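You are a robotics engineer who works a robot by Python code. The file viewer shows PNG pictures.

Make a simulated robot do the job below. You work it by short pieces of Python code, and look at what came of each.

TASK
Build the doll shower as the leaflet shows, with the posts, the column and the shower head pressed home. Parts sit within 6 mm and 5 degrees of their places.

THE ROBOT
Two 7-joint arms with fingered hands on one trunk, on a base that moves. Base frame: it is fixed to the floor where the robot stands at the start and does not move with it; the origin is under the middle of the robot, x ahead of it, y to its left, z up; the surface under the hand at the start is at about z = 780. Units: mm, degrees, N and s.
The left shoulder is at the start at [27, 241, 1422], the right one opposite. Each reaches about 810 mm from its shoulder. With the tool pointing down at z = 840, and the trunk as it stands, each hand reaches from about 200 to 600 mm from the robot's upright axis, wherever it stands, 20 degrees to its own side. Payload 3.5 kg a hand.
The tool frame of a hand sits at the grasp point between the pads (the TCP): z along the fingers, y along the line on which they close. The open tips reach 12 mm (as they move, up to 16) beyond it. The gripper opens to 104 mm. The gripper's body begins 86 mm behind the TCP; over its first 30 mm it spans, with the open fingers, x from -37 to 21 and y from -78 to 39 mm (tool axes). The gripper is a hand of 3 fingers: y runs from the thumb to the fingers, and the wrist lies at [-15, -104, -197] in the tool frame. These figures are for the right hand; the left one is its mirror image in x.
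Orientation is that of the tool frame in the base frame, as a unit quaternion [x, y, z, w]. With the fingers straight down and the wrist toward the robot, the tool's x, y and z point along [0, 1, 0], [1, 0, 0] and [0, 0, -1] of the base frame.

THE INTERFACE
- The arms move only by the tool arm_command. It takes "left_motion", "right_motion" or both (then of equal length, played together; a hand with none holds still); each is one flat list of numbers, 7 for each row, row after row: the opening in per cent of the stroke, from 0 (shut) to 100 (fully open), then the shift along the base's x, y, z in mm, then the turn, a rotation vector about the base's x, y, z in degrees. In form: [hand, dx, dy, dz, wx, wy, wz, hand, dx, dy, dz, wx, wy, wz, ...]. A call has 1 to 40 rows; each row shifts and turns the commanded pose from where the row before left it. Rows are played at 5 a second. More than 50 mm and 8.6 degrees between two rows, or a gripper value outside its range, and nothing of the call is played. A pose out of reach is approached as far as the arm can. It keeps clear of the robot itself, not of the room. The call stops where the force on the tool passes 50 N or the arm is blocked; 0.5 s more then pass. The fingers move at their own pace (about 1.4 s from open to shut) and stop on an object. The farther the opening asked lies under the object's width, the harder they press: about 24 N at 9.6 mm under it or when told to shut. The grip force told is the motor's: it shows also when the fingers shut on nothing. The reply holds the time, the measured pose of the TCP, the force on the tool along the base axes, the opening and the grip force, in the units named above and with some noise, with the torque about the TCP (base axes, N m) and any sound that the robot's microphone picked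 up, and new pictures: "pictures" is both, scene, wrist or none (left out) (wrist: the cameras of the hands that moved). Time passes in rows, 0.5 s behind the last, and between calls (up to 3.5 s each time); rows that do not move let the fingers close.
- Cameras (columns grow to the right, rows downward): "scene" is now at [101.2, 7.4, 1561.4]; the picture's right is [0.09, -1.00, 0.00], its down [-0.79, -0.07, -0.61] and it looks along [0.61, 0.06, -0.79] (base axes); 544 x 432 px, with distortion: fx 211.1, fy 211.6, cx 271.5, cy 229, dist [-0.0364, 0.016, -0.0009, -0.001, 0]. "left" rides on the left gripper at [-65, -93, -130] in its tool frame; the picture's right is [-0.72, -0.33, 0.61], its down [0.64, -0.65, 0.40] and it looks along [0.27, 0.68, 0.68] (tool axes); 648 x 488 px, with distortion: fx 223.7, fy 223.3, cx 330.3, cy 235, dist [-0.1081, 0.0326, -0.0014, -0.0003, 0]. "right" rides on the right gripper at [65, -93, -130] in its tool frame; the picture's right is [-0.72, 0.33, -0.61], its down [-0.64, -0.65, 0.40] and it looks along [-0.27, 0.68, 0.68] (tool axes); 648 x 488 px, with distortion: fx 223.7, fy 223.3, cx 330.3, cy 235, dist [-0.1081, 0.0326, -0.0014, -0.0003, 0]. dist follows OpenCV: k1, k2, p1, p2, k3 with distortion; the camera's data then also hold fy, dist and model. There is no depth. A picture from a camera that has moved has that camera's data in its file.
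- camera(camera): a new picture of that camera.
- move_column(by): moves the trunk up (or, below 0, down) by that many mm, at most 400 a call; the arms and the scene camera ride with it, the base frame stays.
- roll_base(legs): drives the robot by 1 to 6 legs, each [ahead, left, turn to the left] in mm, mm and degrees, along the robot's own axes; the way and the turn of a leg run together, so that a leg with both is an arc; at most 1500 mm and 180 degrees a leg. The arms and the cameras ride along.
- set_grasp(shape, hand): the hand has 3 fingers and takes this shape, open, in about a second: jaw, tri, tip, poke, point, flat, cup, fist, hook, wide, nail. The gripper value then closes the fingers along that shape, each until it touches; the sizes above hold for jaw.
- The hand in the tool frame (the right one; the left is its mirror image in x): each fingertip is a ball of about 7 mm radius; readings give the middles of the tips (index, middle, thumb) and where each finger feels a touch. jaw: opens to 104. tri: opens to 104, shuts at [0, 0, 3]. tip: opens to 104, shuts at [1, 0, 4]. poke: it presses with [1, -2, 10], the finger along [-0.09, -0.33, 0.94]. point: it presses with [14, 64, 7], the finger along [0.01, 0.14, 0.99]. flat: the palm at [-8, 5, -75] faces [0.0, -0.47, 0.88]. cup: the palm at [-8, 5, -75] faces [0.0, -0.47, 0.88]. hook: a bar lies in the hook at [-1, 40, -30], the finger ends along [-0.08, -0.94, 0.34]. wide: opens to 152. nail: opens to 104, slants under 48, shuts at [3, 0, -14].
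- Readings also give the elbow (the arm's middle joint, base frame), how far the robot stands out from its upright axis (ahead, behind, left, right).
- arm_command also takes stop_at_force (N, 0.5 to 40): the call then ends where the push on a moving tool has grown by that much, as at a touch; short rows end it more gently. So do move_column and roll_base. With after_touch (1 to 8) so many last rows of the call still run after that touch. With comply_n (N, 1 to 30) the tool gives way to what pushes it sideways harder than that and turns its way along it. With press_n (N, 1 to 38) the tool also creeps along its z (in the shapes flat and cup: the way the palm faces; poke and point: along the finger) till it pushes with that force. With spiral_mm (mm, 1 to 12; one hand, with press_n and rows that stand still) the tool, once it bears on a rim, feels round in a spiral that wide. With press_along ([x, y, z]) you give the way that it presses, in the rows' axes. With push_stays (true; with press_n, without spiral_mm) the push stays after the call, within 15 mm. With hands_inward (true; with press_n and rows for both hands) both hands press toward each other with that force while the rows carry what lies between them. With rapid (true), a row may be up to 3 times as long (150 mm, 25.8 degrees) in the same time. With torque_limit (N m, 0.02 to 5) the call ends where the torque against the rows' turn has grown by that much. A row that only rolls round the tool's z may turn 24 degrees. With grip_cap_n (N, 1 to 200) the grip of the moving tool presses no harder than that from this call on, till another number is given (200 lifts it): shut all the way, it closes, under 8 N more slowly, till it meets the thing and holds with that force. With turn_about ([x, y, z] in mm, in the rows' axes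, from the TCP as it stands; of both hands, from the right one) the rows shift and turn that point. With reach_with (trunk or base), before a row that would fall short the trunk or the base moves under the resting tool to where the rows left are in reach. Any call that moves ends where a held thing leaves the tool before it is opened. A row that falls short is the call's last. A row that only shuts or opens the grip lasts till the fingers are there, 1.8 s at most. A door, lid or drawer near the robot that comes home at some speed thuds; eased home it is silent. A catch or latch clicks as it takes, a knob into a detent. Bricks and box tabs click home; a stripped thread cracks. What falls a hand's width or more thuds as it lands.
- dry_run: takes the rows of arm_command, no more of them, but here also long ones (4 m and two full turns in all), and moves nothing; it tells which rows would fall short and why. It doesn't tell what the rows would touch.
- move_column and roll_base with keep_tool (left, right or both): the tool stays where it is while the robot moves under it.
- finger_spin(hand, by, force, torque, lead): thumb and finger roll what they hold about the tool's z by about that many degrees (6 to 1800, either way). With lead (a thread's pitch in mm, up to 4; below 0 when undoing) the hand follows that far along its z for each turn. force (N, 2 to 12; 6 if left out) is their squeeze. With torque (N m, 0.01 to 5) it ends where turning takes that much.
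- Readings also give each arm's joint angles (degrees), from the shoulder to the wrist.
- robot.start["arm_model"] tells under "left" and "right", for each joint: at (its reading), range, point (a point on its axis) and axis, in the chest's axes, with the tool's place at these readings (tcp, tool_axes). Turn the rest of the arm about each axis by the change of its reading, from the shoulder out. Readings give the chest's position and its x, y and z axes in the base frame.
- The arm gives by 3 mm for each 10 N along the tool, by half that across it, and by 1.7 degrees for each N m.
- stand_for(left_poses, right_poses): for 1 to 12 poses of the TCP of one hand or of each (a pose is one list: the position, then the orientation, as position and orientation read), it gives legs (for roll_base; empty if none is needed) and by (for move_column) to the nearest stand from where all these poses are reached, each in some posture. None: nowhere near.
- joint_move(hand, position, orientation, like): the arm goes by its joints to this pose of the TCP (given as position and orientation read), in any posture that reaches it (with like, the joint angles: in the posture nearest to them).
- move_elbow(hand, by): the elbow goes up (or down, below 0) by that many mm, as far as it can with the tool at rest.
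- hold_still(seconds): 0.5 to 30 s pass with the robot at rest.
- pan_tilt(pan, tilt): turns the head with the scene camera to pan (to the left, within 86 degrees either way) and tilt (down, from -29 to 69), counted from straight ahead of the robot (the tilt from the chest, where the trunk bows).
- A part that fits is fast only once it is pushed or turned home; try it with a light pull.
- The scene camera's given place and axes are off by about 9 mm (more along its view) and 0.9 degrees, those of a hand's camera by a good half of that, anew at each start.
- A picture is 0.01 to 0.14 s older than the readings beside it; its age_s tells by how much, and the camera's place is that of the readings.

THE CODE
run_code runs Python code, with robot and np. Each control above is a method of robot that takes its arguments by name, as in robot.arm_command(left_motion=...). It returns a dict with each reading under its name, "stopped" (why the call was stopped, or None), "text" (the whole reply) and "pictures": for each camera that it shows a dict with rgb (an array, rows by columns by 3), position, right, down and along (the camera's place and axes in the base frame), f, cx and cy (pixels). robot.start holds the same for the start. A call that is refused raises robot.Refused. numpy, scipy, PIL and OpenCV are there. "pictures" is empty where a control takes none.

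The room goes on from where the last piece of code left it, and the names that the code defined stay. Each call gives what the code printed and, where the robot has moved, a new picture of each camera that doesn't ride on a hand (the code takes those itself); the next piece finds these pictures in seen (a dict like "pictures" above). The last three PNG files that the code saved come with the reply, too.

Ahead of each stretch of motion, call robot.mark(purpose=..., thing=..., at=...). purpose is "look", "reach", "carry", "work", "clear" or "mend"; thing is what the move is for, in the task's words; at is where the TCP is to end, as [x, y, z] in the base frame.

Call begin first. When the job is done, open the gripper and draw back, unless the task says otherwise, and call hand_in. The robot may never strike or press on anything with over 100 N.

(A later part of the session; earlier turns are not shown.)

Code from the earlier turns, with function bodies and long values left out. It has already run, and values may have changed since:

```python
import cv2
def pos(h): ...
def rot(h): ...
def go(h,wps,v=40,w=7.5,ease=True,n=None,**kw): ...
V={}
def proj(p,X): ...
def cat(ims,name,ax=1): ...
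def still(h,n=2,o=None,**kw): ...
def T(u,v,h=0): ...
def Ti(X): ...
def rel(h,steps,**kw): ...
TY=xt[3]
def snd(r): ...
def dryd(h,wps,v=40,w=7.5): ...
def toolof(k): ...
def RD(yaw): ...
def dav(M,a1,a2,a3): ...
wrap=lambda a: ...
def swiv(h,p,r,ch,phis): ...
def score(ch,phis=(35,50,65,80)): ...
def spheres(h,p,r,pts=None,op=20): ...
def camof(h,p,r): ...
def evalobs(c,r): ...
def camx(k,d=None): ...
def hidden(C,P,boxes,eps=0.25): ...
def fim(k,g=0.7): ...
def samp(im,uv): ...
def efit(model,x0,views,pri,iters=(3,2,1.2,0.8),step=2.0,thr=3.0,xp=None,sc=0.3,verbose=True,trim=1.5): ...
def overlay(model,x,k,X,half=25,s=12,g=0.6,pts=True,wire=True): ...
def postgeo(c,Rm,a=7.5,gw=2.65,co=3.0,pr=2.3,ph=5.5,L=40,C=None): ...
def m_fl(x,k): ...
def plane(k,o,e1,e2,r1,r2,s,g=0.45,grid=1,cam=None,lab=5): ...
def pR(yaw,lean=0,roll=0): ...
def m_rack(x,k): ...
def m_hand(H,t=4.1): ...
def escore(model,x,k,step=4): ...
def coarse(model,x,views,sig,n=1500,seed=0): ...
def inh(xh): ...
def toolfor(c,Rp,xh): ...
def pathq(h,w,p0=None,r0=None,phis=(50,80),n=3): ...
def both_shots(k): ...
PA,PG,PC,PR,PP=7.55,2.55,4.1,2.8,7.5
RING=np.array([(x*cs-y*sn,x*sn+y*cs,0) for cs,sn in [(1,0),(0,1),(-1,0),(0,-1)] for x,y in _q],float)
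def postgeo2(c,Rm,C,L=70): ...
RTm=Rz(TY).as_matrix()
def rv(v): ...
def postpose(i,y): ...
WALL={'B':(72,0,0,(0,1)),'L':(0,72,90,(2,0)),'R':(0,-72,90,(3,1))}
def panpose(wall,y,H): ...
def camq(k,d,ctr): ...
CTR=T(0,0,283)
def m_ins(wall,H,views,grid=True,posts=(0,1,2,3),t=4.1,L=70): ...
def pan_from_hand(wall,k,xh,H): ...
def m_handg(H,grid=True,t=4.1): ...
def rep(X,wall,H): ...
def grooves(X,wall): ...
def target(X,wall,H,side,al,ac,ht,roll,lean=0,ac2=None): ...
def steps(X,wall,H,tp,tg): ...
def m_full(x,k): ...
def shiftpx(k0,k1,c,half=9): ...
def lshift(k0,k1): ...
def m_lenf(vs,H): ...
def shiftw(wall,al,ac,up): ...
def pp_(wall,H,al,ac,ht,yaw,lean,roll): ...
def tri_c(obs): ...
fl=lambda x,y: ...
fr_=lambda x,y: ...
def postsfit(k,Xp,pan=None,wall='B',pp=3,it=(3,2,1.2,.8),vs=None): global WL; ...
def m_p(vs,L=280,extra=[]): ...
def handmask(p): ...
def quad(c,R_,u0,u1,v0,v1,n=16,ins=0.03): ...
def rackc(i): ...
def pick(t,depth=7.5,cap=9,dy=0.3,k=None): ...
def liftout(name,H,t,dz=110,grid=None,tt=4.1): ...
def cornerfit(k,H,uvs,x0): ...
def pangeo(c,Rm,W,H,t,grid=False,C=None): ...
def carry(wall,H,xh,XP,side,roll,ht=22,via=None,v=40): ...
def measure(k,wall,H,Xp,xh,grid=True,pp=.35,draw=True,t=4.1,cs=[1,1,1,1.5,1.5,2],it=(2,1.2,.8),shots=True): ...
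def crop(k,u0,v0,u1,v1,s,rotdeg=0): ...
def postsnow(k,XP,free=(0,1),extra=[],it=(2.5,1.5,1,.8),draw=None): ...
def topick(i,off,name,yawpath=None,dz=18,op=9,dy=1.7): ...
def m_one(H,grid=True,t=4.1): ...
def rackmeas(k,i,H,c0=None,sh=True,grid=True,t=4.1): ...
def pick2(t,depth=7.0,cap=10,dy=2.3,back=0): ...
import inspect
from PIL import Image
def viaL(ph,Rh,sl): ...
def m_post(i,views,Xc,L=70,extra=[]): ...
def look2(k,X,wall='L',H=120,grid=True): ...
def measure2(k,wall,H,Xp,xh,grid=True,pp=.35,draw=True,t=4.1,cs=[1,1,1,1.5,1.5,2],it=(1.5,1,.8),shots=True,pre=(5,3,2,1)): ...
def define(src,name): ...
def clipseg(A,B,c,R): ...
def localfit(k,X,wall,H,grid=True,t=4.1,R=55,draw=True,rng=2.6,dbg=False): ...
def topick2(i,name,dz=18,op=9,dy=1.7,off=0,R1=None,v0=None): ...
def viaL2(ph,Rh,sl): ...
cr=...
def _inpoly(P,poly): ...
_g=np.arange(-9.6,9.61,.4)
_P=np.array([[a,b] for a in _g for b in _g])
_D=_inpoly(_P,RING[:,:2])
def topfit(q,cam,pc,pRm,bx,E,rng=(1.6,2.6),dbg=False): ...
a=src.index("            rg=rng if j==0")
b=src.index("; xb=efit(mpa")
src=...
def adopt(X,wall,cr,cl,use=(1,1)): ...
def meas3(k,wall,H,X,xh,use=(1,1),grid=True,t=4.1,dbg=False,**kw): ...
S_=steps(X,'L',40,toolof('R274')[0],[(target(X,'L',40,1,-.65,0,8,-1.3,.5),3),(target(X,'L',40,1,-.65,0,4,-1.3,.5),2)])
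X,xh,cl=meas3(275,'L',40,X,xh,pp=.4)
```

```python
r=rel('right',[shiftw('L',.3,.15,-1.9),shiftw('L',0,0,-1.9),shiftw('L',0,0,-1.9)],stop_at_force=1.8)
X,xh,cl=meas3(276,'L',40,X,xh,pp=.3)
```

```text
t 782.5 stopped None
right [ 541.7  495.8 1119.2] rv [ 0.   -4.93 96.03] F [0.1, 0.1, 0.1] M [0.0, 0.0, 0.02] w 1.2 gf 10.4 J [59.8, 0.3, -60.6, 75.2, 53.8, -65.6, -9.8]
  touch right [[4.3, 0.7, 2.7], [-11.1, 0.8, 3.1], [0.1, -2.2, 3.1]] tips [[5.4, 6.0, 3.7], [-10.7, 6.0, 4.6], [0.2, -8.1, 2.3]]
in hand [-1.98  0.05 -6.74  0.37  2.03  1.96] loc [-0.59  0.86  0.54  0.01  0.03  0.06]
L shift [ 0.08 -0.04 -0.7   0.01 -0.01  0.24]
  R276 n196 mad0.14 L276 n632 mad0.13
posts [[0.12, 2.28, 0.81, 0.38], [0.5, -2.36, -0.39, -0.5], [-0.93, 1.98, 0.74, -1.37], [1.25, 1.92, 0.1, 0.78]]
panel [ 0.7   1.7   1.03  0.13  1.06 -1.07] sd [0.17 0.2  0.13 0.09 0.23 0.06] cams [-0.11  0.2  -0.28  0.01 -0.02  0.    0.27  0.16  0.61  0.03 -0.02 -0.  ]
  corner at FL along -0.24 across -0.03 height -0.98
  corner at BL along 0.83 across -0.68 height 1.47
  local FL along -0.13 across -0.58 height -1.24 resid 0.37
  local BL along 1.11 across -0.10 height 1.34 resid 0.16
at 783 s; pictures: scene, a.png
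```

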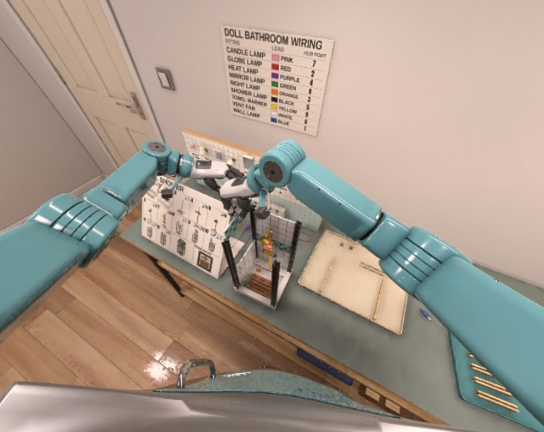

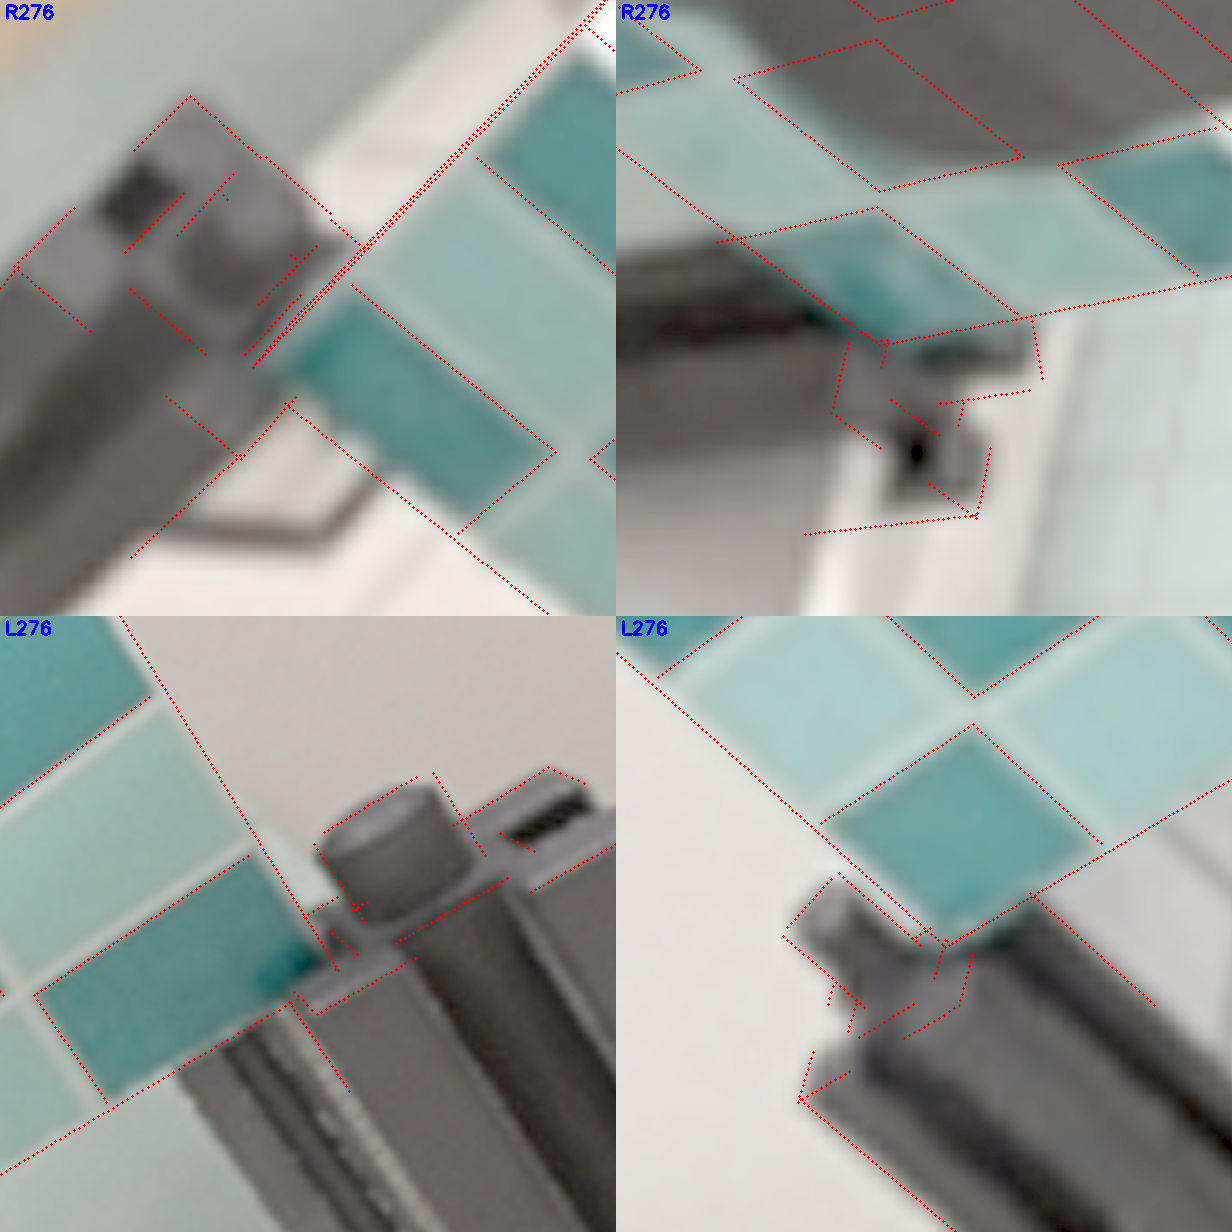

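```python
r=rel('right',[shiftw('L',-.2,.3,-.5),shiftw('L',0,0,-1.7),shiftw('L',0,0,-2),shiftw('L',0,0,-2)],stop_at_force=1.8)
X,xh,cl=meas3(277,'L',40,X,xh,pp=.3,use=(0,0))
```

```text
t 783.7 stopped None
right [ 542.8  495.1 1113. ] rv [ 0.09 -4.84 96.03] F [0.2, -0.4, -0.7] M [-0.03, -0.02, 0.0] w 1.2 gf 10.4 J [59.2, 0.3, -60.9, 74.8, 53.5, -64.8, -10.2]
  touch right [[4.9, 1.7, 4.1], [-11.2, 1.0, 3.4], [-0.5, -1.8, 2.9]] tips [[5.4, 6.0, 3.7], [-10.7, 6.0, 4.6], [0.2, -8.1, 2.3]]
in hand [-1.89 -0.32 -7.16  0.67  1.93  1.71] loc [-0.64  1.2   1.17  0.04  0.03  0.09]
L shift [-0.27 -0.04 -2.37 -0.01 -0.    0.56]
  R277 n124 mad0.20 L277 n608 mad0.16
posts [[0.54, 1.9, 0.95, 0.39], [0.5, -2.36, -0.39, -0.5], [-0.9, 2.29, 0.97, -1.37], [1.25, 1.92, 0.1, 0.78]]
panel [ 1.11  1.69 -5.71 -0.02  1.94 -1.09] sd [0.17 0.25 0.14 0.13 0.3  0.07] cams [ 0.08 -0.42 -1.76  0.01 -0.    0.01  0.26  0.29  0.74  0.03 -0.03  0.01]
  corner at FL along 0.20 across -0.56 height -7.98
  corner at BL along 1.66 across -0.11 height -5.40
  local FL along -0.12 across 1.12 height -7.10 resid 0.15
  local BL along 0.91 across 0.44 height -4.36 resid 1.85
at 784 s; pictures: scene, a.png
```

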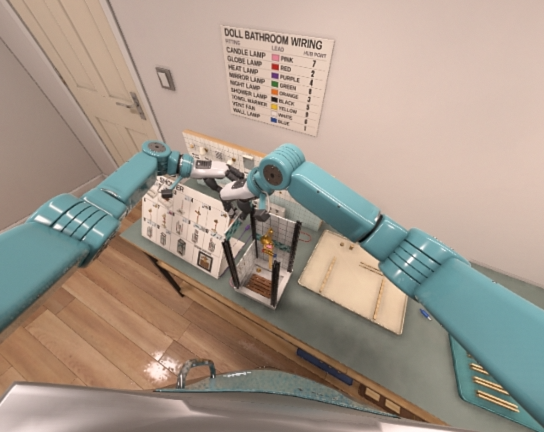

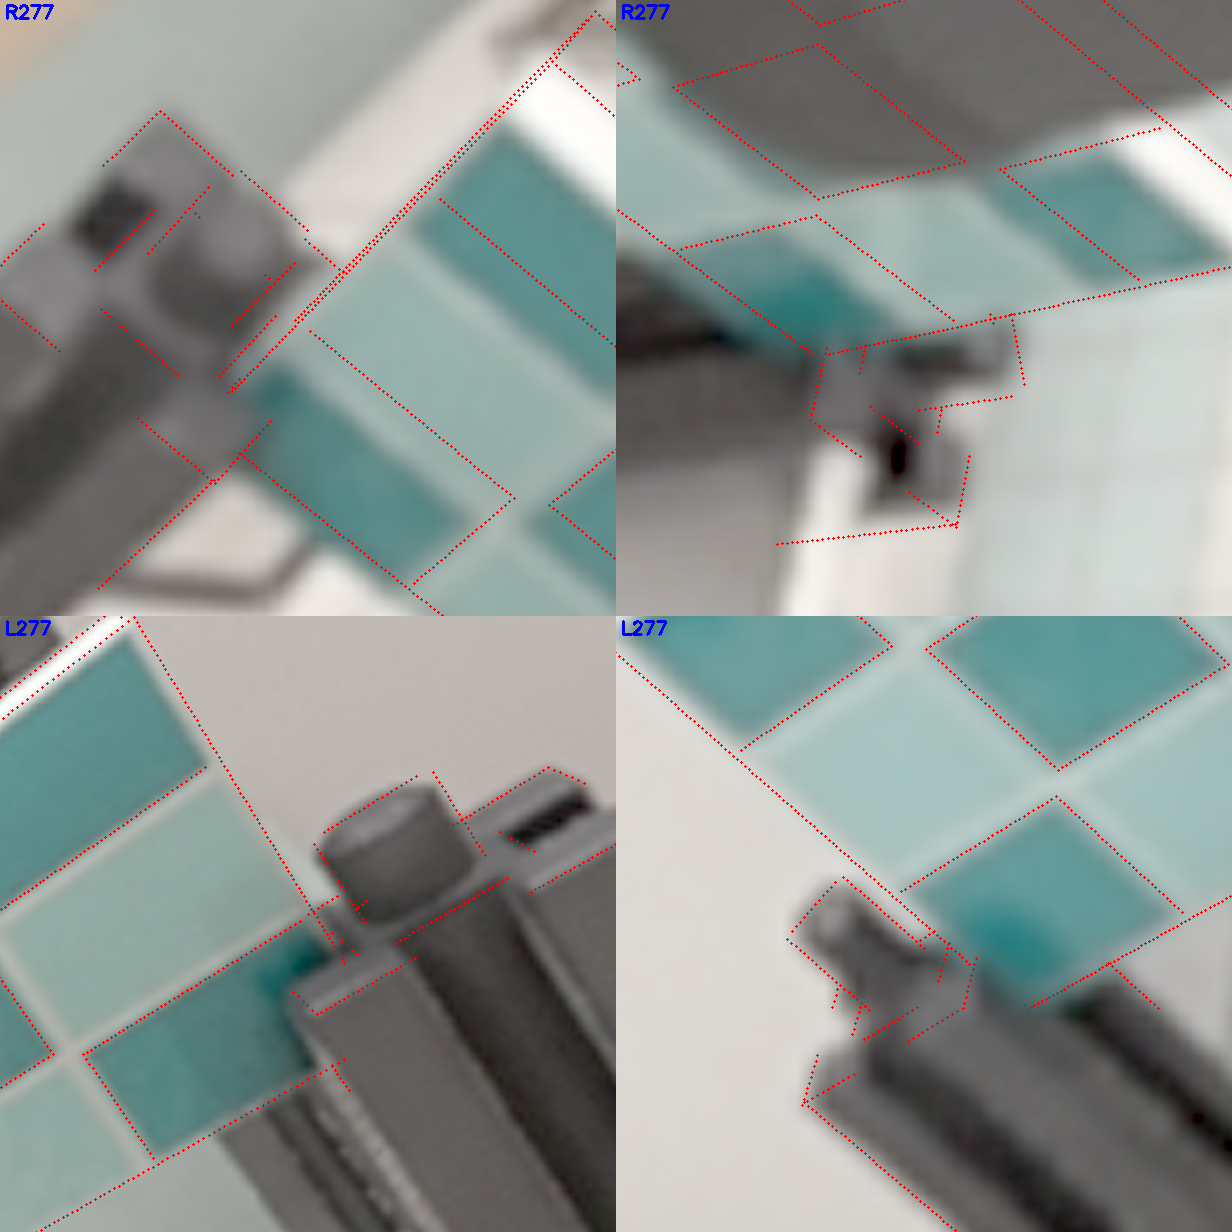

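```python
ax=RD(TY+90).apply([0,1,0])*1.0/3
r=rel('right',[shiftw('L',-.3,0,-4.5)+tuple(ax)]*3+[shiftw('L',0,-.8,-3)]*3,stop_at_force=2.2)
X[16:22]=0
X,xh,cl=meas3(278,'L',40,X,xh,pp=1.2,use=(1,0),it=(2.2,1.5,1,.8))
```

```text
t 785.3 stopped None
right [ 544.1  493.6 1091.1] rv [ 0.82 -4.29 95.92] F [0.1, 0.5, -0.8] M [0.0, 0.01, 0.0] w 1.2 gf 10.2 J [57.3, 0.4, -61.1, 72.7, 53.8, -62.4, -12.3]
  touch right [[4.9, 0.5, 4.4], [-10.6, 1.9, 2.8], [-0.5, -2.5, 3.5]] tips [[5.4, 6.0, 3.7], [-10.7, 6.0, 4.6], [0.2, -8.1, 2.3]]
in hand [-1.81 -0.6  -7.44  0.28  1.62  1.79] loc [-0.26  1.05  0.21 -0.    0.09  0.17]
L shift [ 0.2  -0.03 -0.77 -0.01  0.    0.37]
  R278 n204 mad0.22 L278 n601 mad0.17
posts [[0.51, 1.01, 0.97, 0.42], [0.5, -2.36, -0.39, -0.5], [-0.85, 0.37, 0.92, -1.38], [1.25, 1.92, 0.1, 0.78]]
panel [  0.    -0.7  -27.66  -0.42   2.32  -0.14] sd [0.23 0.32 0.11 0.11 0.18 0.07] cams [-0.18  0.29  0.25 -0.02 -0.   -0.03  0.32  0.43  0.52  0.06 -0.01  0.04]
  corner at FL along -0.85 across -1.45 height -28.76
  corner at BL along 0.51 across -1.18 height -28.48
  local FL along -0.88 across -1.45 height -28.65 resid 0.05
  local BL along 1.06 across -0.19 height -28.03 resid 0.26
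at 785 s; pictures: scene, a.png
```

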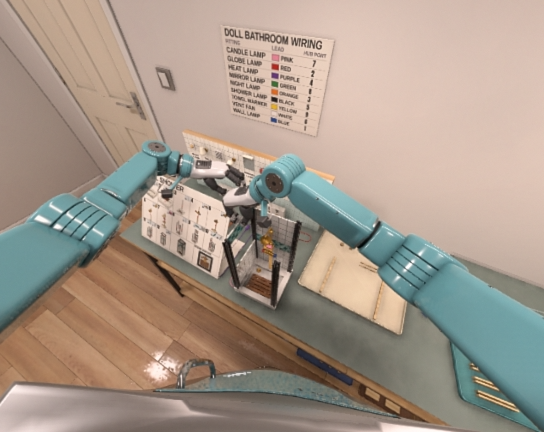

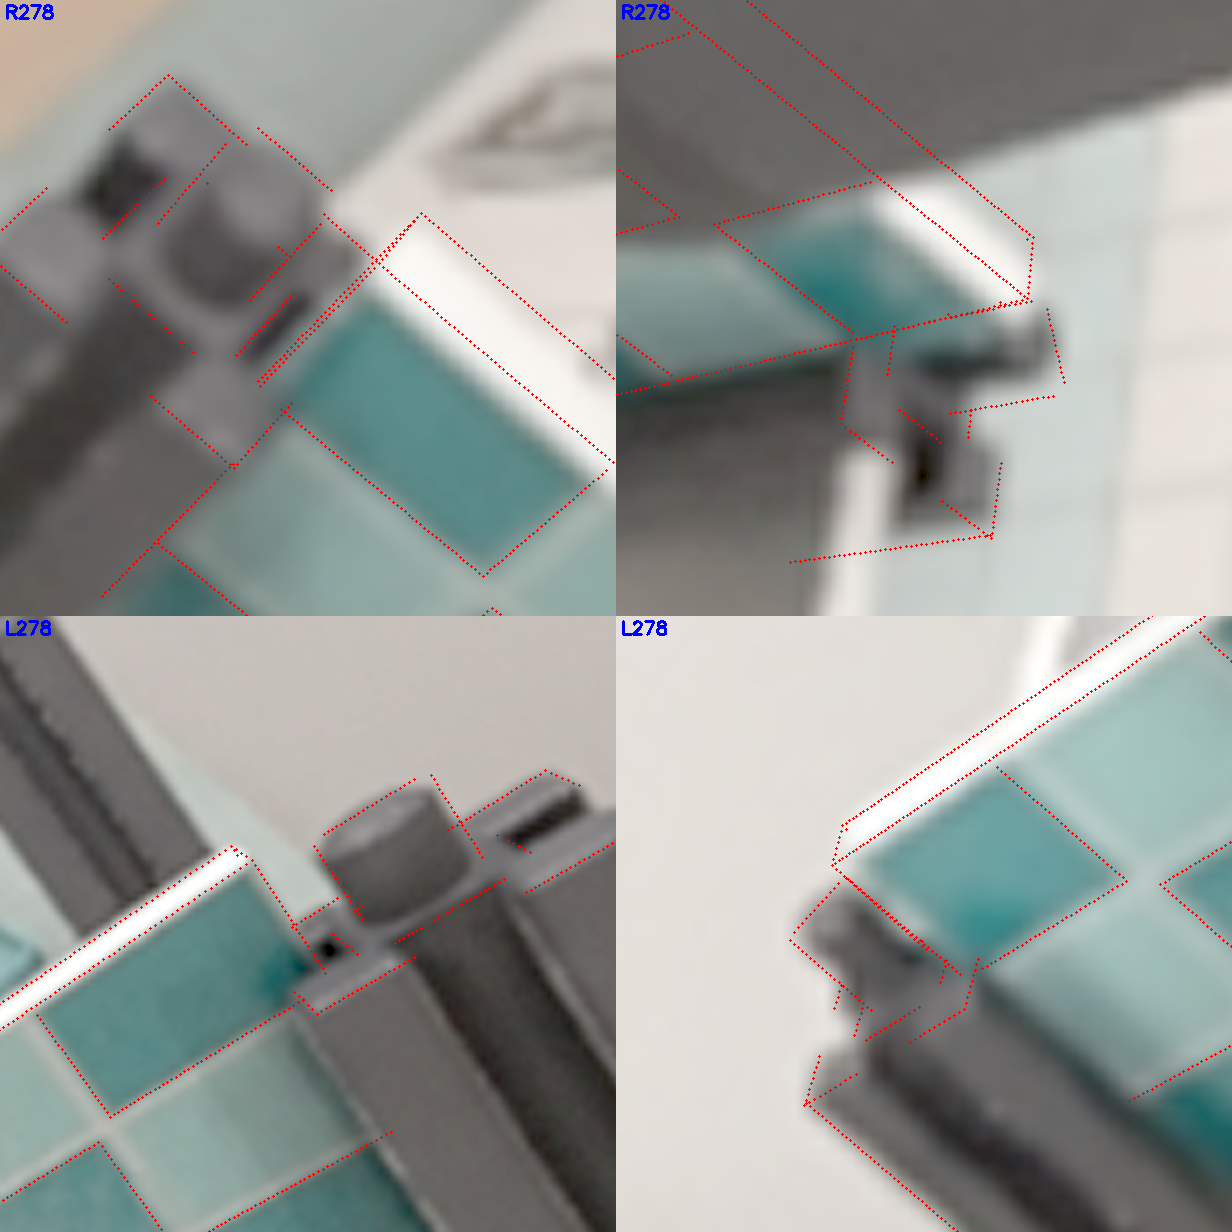

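```python
n=10; dn=Ti(pos('right'))[2]-176
r=rel('right',[shiftw('L',.1/n,.4/n,-dn/n)]*n,stop_at_force=2.2)
print(snd(r),Ti(pos('right')))
if not r['stopped']:
    robot.mark(purpose='clear',thing='mosaic strip',at=list(map(float,T(0,72,330))))
    r=still('right',3,o=11); print(snd(r))
    p_=pos('right'); r=go('right',[(p_+[0,0,160],rot('right'),9)],v=36)
both_shots(279)
cat([np.array(Image.fromarray(V[q]['rgb']).resize((972,732),Image.BICUBIC)) for q in ['R279','L279']],'b.png')
```

```text
t 790.2 stopped None
right [543.  492.6 977.3] rv [ 0.91 -4.39 96.15] F [-0.3, 0.0, -0.9] M [0.02, 0.0, -0.02] w 1.2 gf 10.4 J [51.9, -2.5, -68.6, 56.1, 57.4, -45.5, -22.3]
  touch right [[5.0, 0.7, 4.4], [-11.2, 1.1, 3.9], [0.4, -1.8, 3.4]] tips [[5.4, 6.0, 3.7], [-10.8, 7.6, 4.1], [0.2, -8.1, 2.3]]
[] [ -2.74  70.18 174.73]
t 791.8 stopped None
right [543.3 492.5 977.7] rv [ 0.82 -4.29 95.92] F [-0.3, -0.7, 0.1] M [-0.01, -0.01, 0.01] w 11.0 gf 0.0 J [51.9, -2.4, -68.6, 56.2, 57.4, -45.5, -22.2]
[]
t 793.4 stopped None
right [ 543.3  494.4 1139.2] rv [ 0.82 -4.29 96.04] F [0.7, 0.2, -0.5] M [0.0, 0.02, 0.02] w 9.0 gf 0.0 J [64.6, 2.2, -64.2, 75.9, 59.2, -64.5, -7.0]
at 793 s; pictures: scene, b.png
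```

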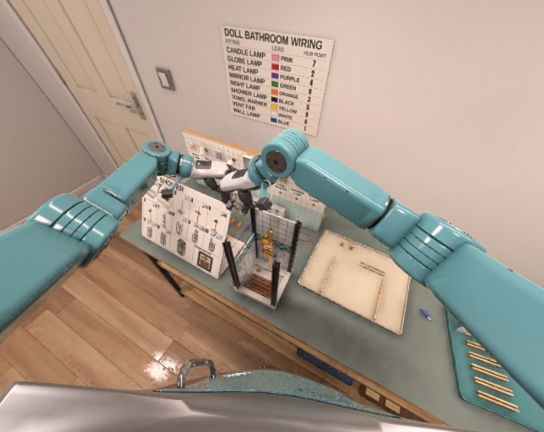

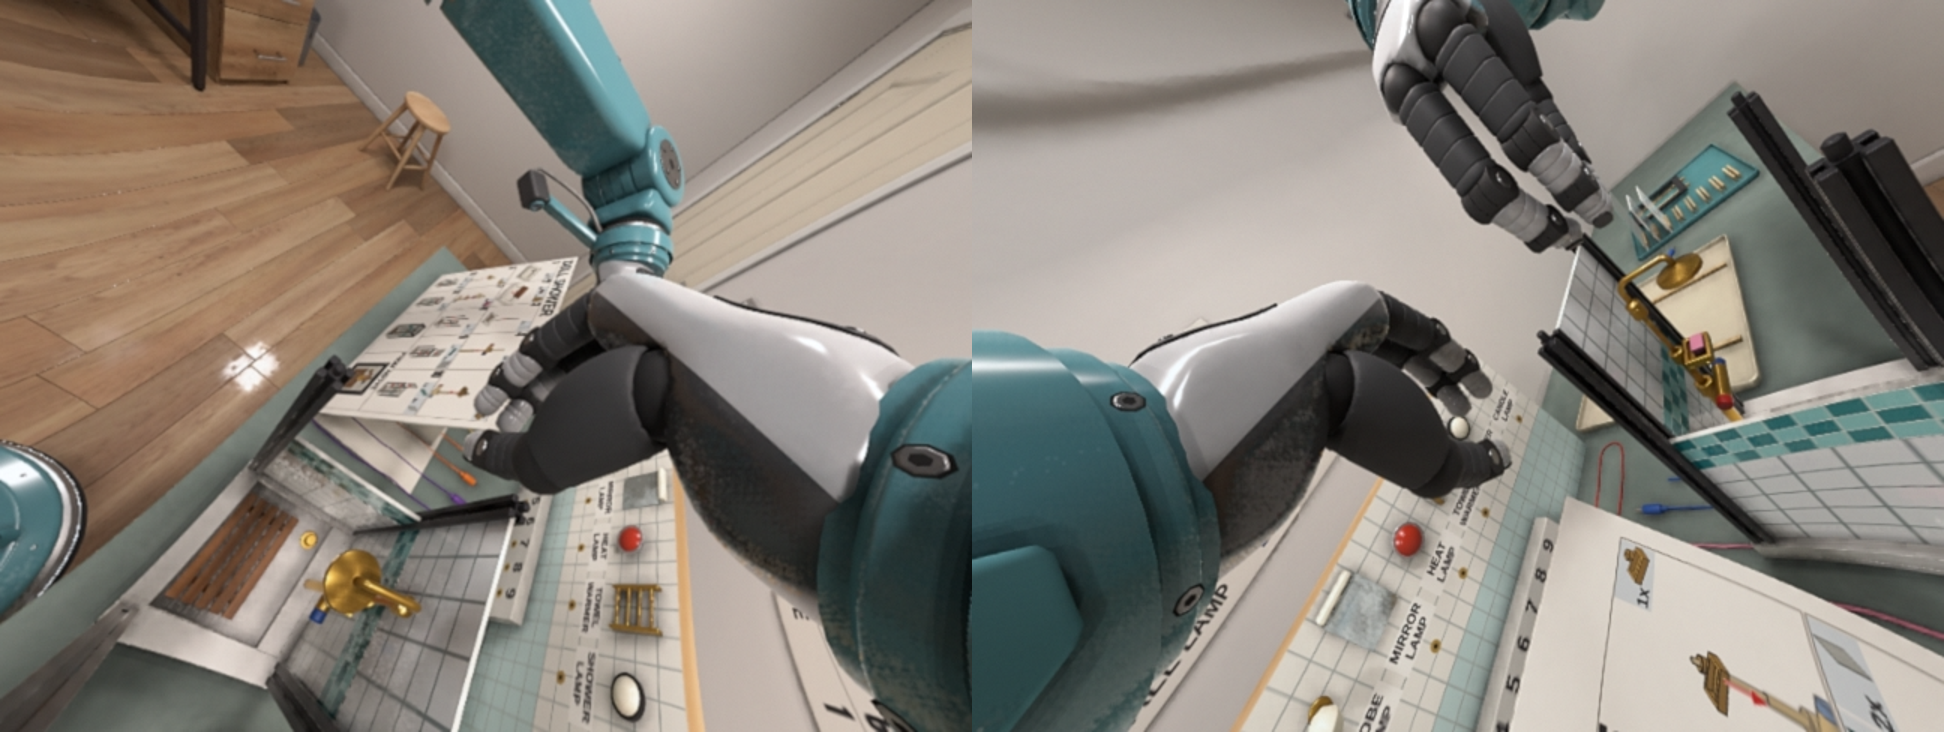

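```python
def posts3(k,XP,free,draw='a.png',dbg=True):
    vs=['R%d'%k,'L%d'%k]; Xn=postsnow(k,XP,free=free,it=(1.5,1.2,1,.8)); ims=[[],[]]
    for i in free:
        pc,pRm=postpose(i,Xn[4*i:4*i+4]); M=[];y=[]
        for j,q in enumerate(vs):
            cam=camq(q,Xn[22+6*j:28+6*j],CTR); C=cam['position']; uv=proj(cam,np.array([pc]))[0]
            if not(15<uv[0]<633 and 15<uv[1]<473): continue
            n_=(pc-C)/np.linalg.norm(pc-C); e1=np.cross([0,0,1.],n_); e1/=np.linalg.norm(e1); E=np.array([e1,np.cross(n_,e1)]); a,b,b_=postgeo2(pc,pRm,C,16)
            def mpo(x,q): d=x@E; return cam,a+d,b+d,[0]*len(a),[(u[0]+d,u[1],u[2]) for u in b_]
            x0=topfit(q,cam,pc,pRm,[],E) if j==0 else np.zeros(2)
            xa=efit(mpo,x0,[q],[1,.03] if j==0 else [1,1],iters=(.9,.8) if j==0 else (1.5,1,.8),step=1.0,trim=.8,verbose=False); M.append(E);y.append(xa)
            ims[j].append(overlay(mpo,xa,q,pc+[0,0,3],*((40,5.5) if (i==2 and j==1) else (22,10)),0.5,False))
        d=np.linalg.lstsq(np.vstack(M+[np.array([[0,0,.3]]),np.eye(3)*.05]),np.r_[np.concatenate(y),0,0,0,0],rcond=None)[0]; Xn[4*i:4*i+3]+=RTm.T@d
    P_=Xn[:16].reshape(4,4); print('refined',np.round(P_,2).tolist(),'gaps back %.1f left %.1f right %.1f front %.1f'%(144+P_[0,1]-P_[1,1],144+P_[0,0]-P_[2,0],144+P_[1,0]-P_[3,0],144+P_[2,1]-P_[3,1]))
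    if draw: cat([np.hstack(a) for a in ims if a],draw,0)
    return Xn
XP=X.copy(); XP[2]=.6; XP[10]=.5
XP=posts3(279,XP,(0,2),draw='b.png')
w=topick2(5,'tile panel'); d=dryd('right',w,v=42); print(d)
if d.startswith('every'):
    r=go('right',w,v=42)
    x,t=rackmeas('R280',5,120)
```

```text
R279 n145 mad0.11 L279 n238 mad0.08
posts [[-0.18, -0.02, 0.61, 0.4], [0.5, -2.36, -0.39, -0.5], [-1.44, -0.8, 0.6, -1.38], [1.25, 1.92, 0.1, 0.78]] gaps back 146.3 left 145.3 right 143.2 front 141.3
refined [[-0.16, -0.03, 0.58, 0.4], [0.5, -2.36, -0.39, -0.5], [-1.46, -1.03, 0.82, -1.38], [1.25, 1.92, 0.1, 0.78]] gaps back 146.3 left 145.3 right 143.2 front 141.1
rows 24
every row is in reach
t 799.2 stopped None
right [ 758.4 -293.6  921.1] rv [ 0.16  0.16 11.93] F [0.3, -0.4, 0.0] M [-0.01, 0.01, 0.02] w 9.0 gf 0.1 J [2.0, 72.6, -37.7, 51.8, 138.0, -19.6, -54.0]
  R280 n271 mad0.08
[ 762.21 -291.75  903.48   11.84    1.51   -0.03] [0.16 0.13 0.4  0.08 0.11 0.1 ] in tool [ 0.9  6.1 17.1]
at 799 s; pictures: scene, b.png, a.png
```

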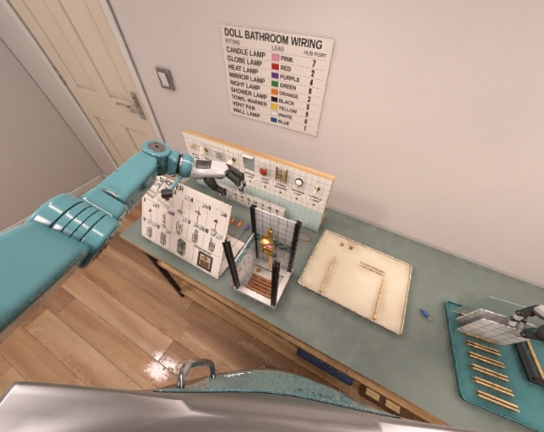

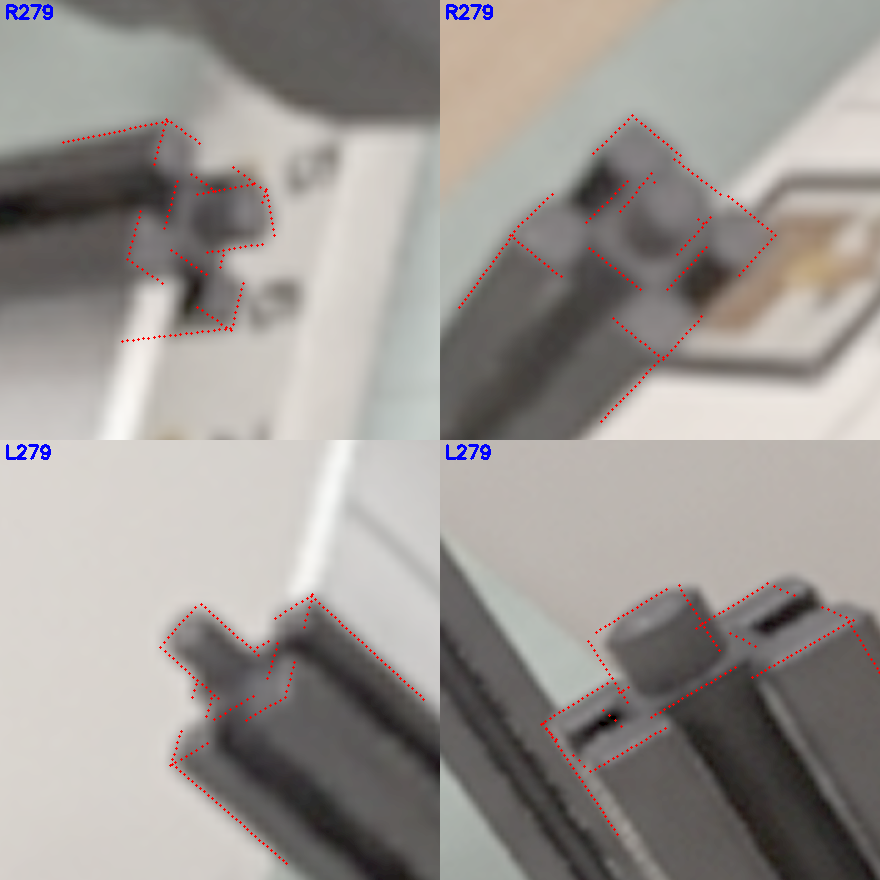

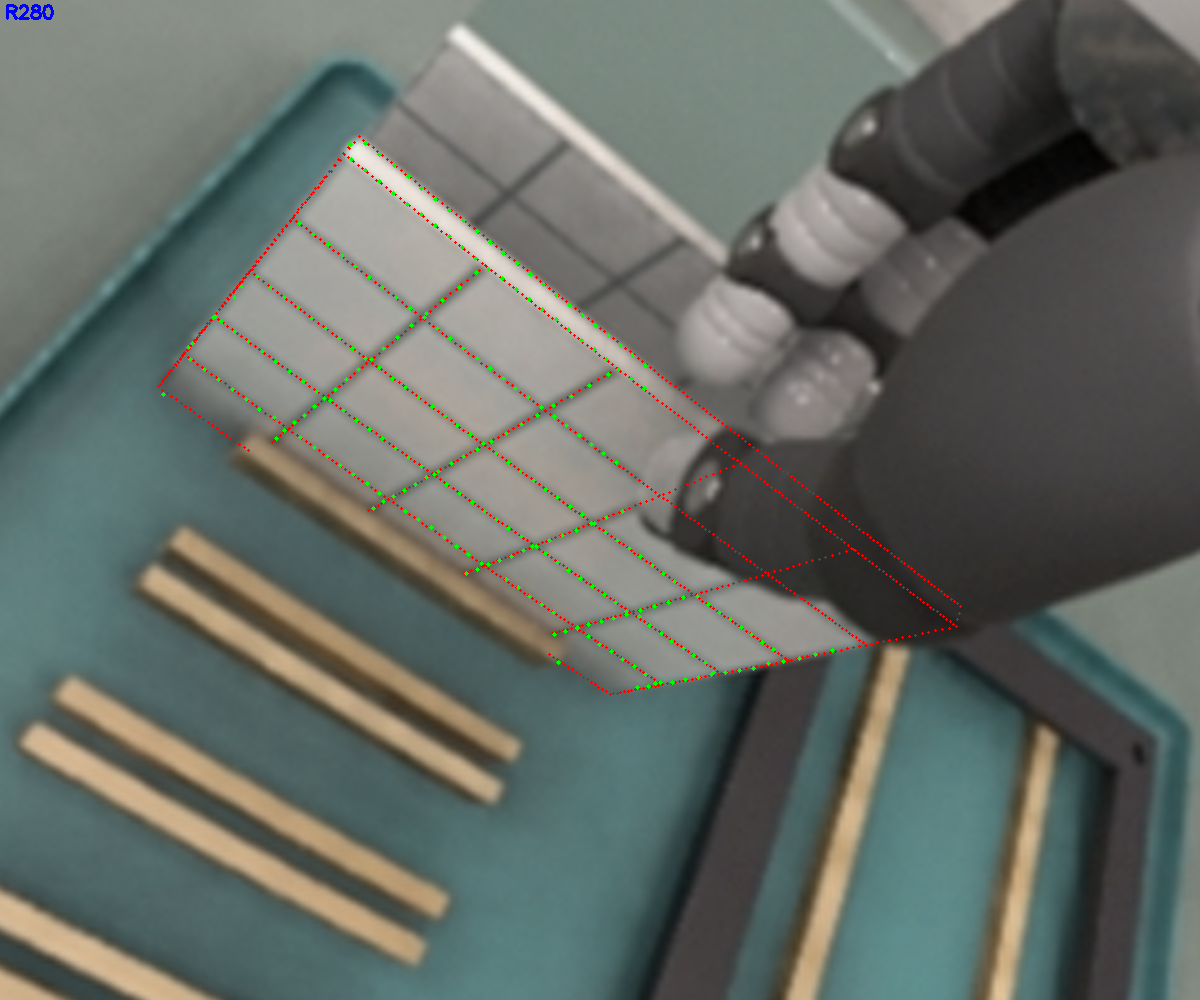

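```python
def pick3(t,depth=7.0,cap=10,dy=2.3,back=0,dx=-1):
    r0=rot('right'); d=t[2]+depth; Y=r0.apply([0,1,0]); Xa=r0.apply([1,0,0]); z=lambda a:np.array([0,0,-a])
    d1=t[2]-2.8
    r=rel('right',[tuple(Y*(t[1]-dy)+Xa*(t[0]-dx)+z(d1*.5)),tuple(z(d1*.5)),tuple(-Y*back+z((d-d1)*.4)),tuple(z((d-d1)*.6))],stop_at_force=2.5)
    if r['stopped']: return r
    return still('right',3,o=0,grip_cap_n=cap)
r=pick3(t,depth=7,cap=10,dy=2.3,back=2.5)
print(r['stopped'])
if not r['stopped']:
    robot.mark(purpose='carry',thing='tile panel',at=list(map(float,T(0,72,420))))
    t[0]=-1; xh=liftout('R281',120,t,dz=135)
```

```text
t 800.7 stopped None
right [ 758.  -293.   896.8] rv [ 0.08  0.24 11.93] F [-0.1, -0.4, 0.0] M [0.0, 0.0, 0.0] w 9.0 gf 0.0 J [5.7, 66.7, -36.8, 44.7, 135.5, -21.9, -57.6]
t 802.3 stopped None
right [ 757.9 -293.2  896.7] rv [ 0.08  0.08 11.86] F [1.0, 0.5, -0.5] M [0.04, -0.05, 0.01] w 0.0 gf 9.8 J [5.7, 66.7, -36.8, 44.7, 135.5, -21.8, -57.6]
  touch right [[6.7, 0.3, 4.1], [-10.9, 0.7, 3.8], [0.3, -2.3, 3.6]] tips [[5.5, 5.0, 3.2], [-10.9, 5.9, 3.7], [0.3, -9.0, 3.2]]
None
t 804.3 stopped None
right [ 752.7 -274.5 1032.4] rv [ 0.08  0.08 11.86] F [0.5, -0.3, -0.5] M [0.02, 0.02, 0.01] w 0.0 gf 9.9 J [0.0, 99.2, -49.2, 79.9, 154.7, -9.5, -47.6]
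  touch right [[5.9, 1.1, 3.6], [-10.3, 0.2, 4.6], [0.0, -3.0, 2.5]] tips [[5.5, 5.0, 3.2], [-10.9, 5.9, 3.7], [0.0, -8.2, 2.4]]
  R281 n533 mad0.09
[-1.17 -0.8  -6.84  0.1   3.34 -0.21] [0.09 0.13 0.19 0.05 0.05 0.06]
at 804 s; pictures: scene, a.png
```

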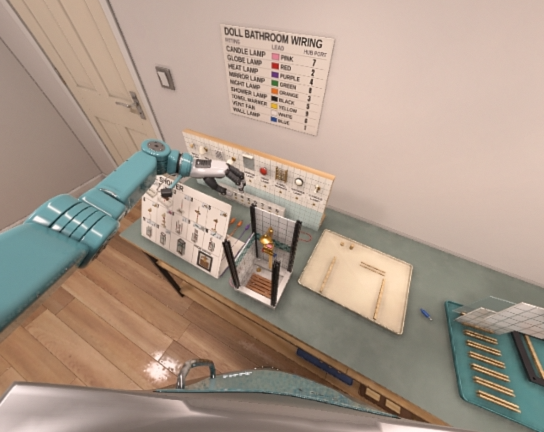

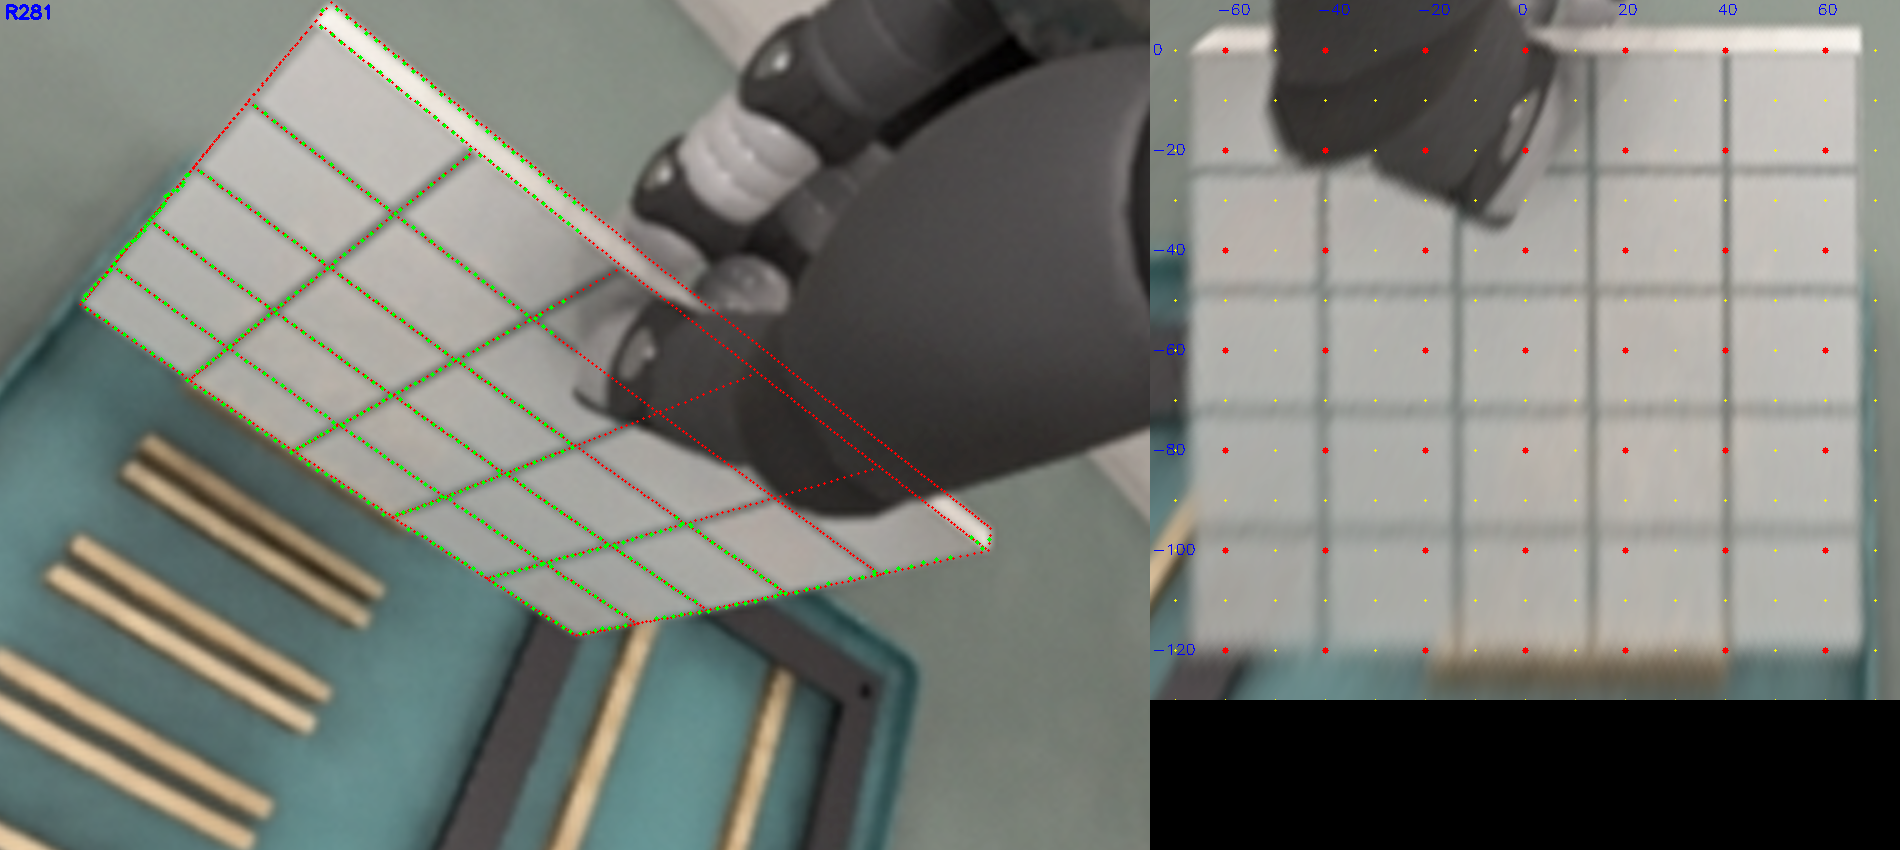

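```python
def gridx(mpo,q,ru=2.0,rv_=.7):
    gs=[np.array([u,v]) for u in np.arange(-ru,ru+.01,.2) for v in np.arange(-rv_,rv_+.01,.35)]; return gs[int(np.argmax([escore(mpo,x,q) for x in gs]))]
define(inspect.getsource(posts3).replace("if j==0 else np.zeros(2)","if j==0 else gridx(mpo,q)").replace("else (1.5,1,.8),step=1.0","else (1,.8),step=1.0"),'posts3')
XP[8]=-2.2; XP=posts3(279,XP,(0,2),draw='b.png')
w=carry('L',120,xh,XP,1,-1.3,ht=17,via=viaL)
print([np.round(a[0]) for a in w]); d=dryd('right',w,v=36); print(d)
if d.startswith('every'):
    robot.mark(purpose='carry',thing='tile panel',at=list(map(float,w[-1][0])))
    r=go('right',w,v=36); print(r['stopped'],snd(r))
    X,xh,cl=meas3(282,'L',120,XP,xh,pp=.4,cs=[1,1,1.5,3,3,4])
```

```text
R279 n137 mad0.13 L279 n277 mad0.09
posts [[0.6, -0.2, 0.59, 0.32], [0.5, -2.36, -0.39, -0.5], [-2.03, -1.85, 0.67, -1.49], [1.25, 1.92, 0.1, 0.78]] gaps back 146.2 left 146.6 right 143.2 front 140.2
refined [[0.35, -0.49, 0.39, 0.32], [0.5, -2.36, -0.39, -0.5], [-1.98, -1.64, 0.31, -1.49], [1.25, 1.92, 0.1, 0.78]] gaps back 145.9 left 146.3 right 143.2 front 140.4
[array([ 712.,  -30., 1083.]), array([ 610.,  240., 1226.]), array([ 547.,  424., 1224.]), array([ 540.,  494., 1218.])]
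rows 25
every row is in reach
t 810.9 stopped None
right [ 541.8  494.4 1219. ] rv [ 2.01 -3.66 96.5 ] F [-0.1, 0.4, -1.5] M [0.04, -0.02, -0.02] w 0.0 gf 9.7 J [75.1, 2.6, -64.3, 77.0, 68.4, -69.0, -3.4]
  touch right [[6.1, 1.2, 4.0], [-11.2, 1.1, 4.8], [0.4, -3.4, 2.5]] tips [[5.5, 5.0, 3.2], [-10.9, 5.9, 3.7], [0.0, -8.2, 2.4]]
None []
in hand [-1.14 -0.78 -7.02  0.19  4.52 -0.33] loc [ 1.4   0.94  1.05 -0.04  0.07 -0.09]
L shift [-0.63 -0.03 -1.62 -0.05  0.01  0.02]
  R282 n567 mad0.09 L282 n997 mad0.12
posts [[0.17, -0.35, 0.41, 0.29], [0.5, -2.36, -0.39, -0.5], [-1.88, -1.54, 0.33, -1.49], [1.25, 1.92, 0.1, 0.78]]
panel [-1.36 -2.81 18.31 -0.65  1.35 -1.57] sd [0.22 0.23 0.12 0.07 0.07 0.05] cams [ 0.13 -0.41 -0.41 -0.15  0.01  0.17  0.04 -0.14 -0.4   0.09 -0.   -0.13]
  corner at FL along -3.27 across -1.94 height 16.12
  corner at BL along -1.17 across -1.63 height 19.73
  local FL along -3.23 across -1.77 height 16.27 resid 0.50
  local BL along -1.25 across -1.39 height 20.12 resid 0.22
at 811 s; pictures: scene, b.png, a.png
```

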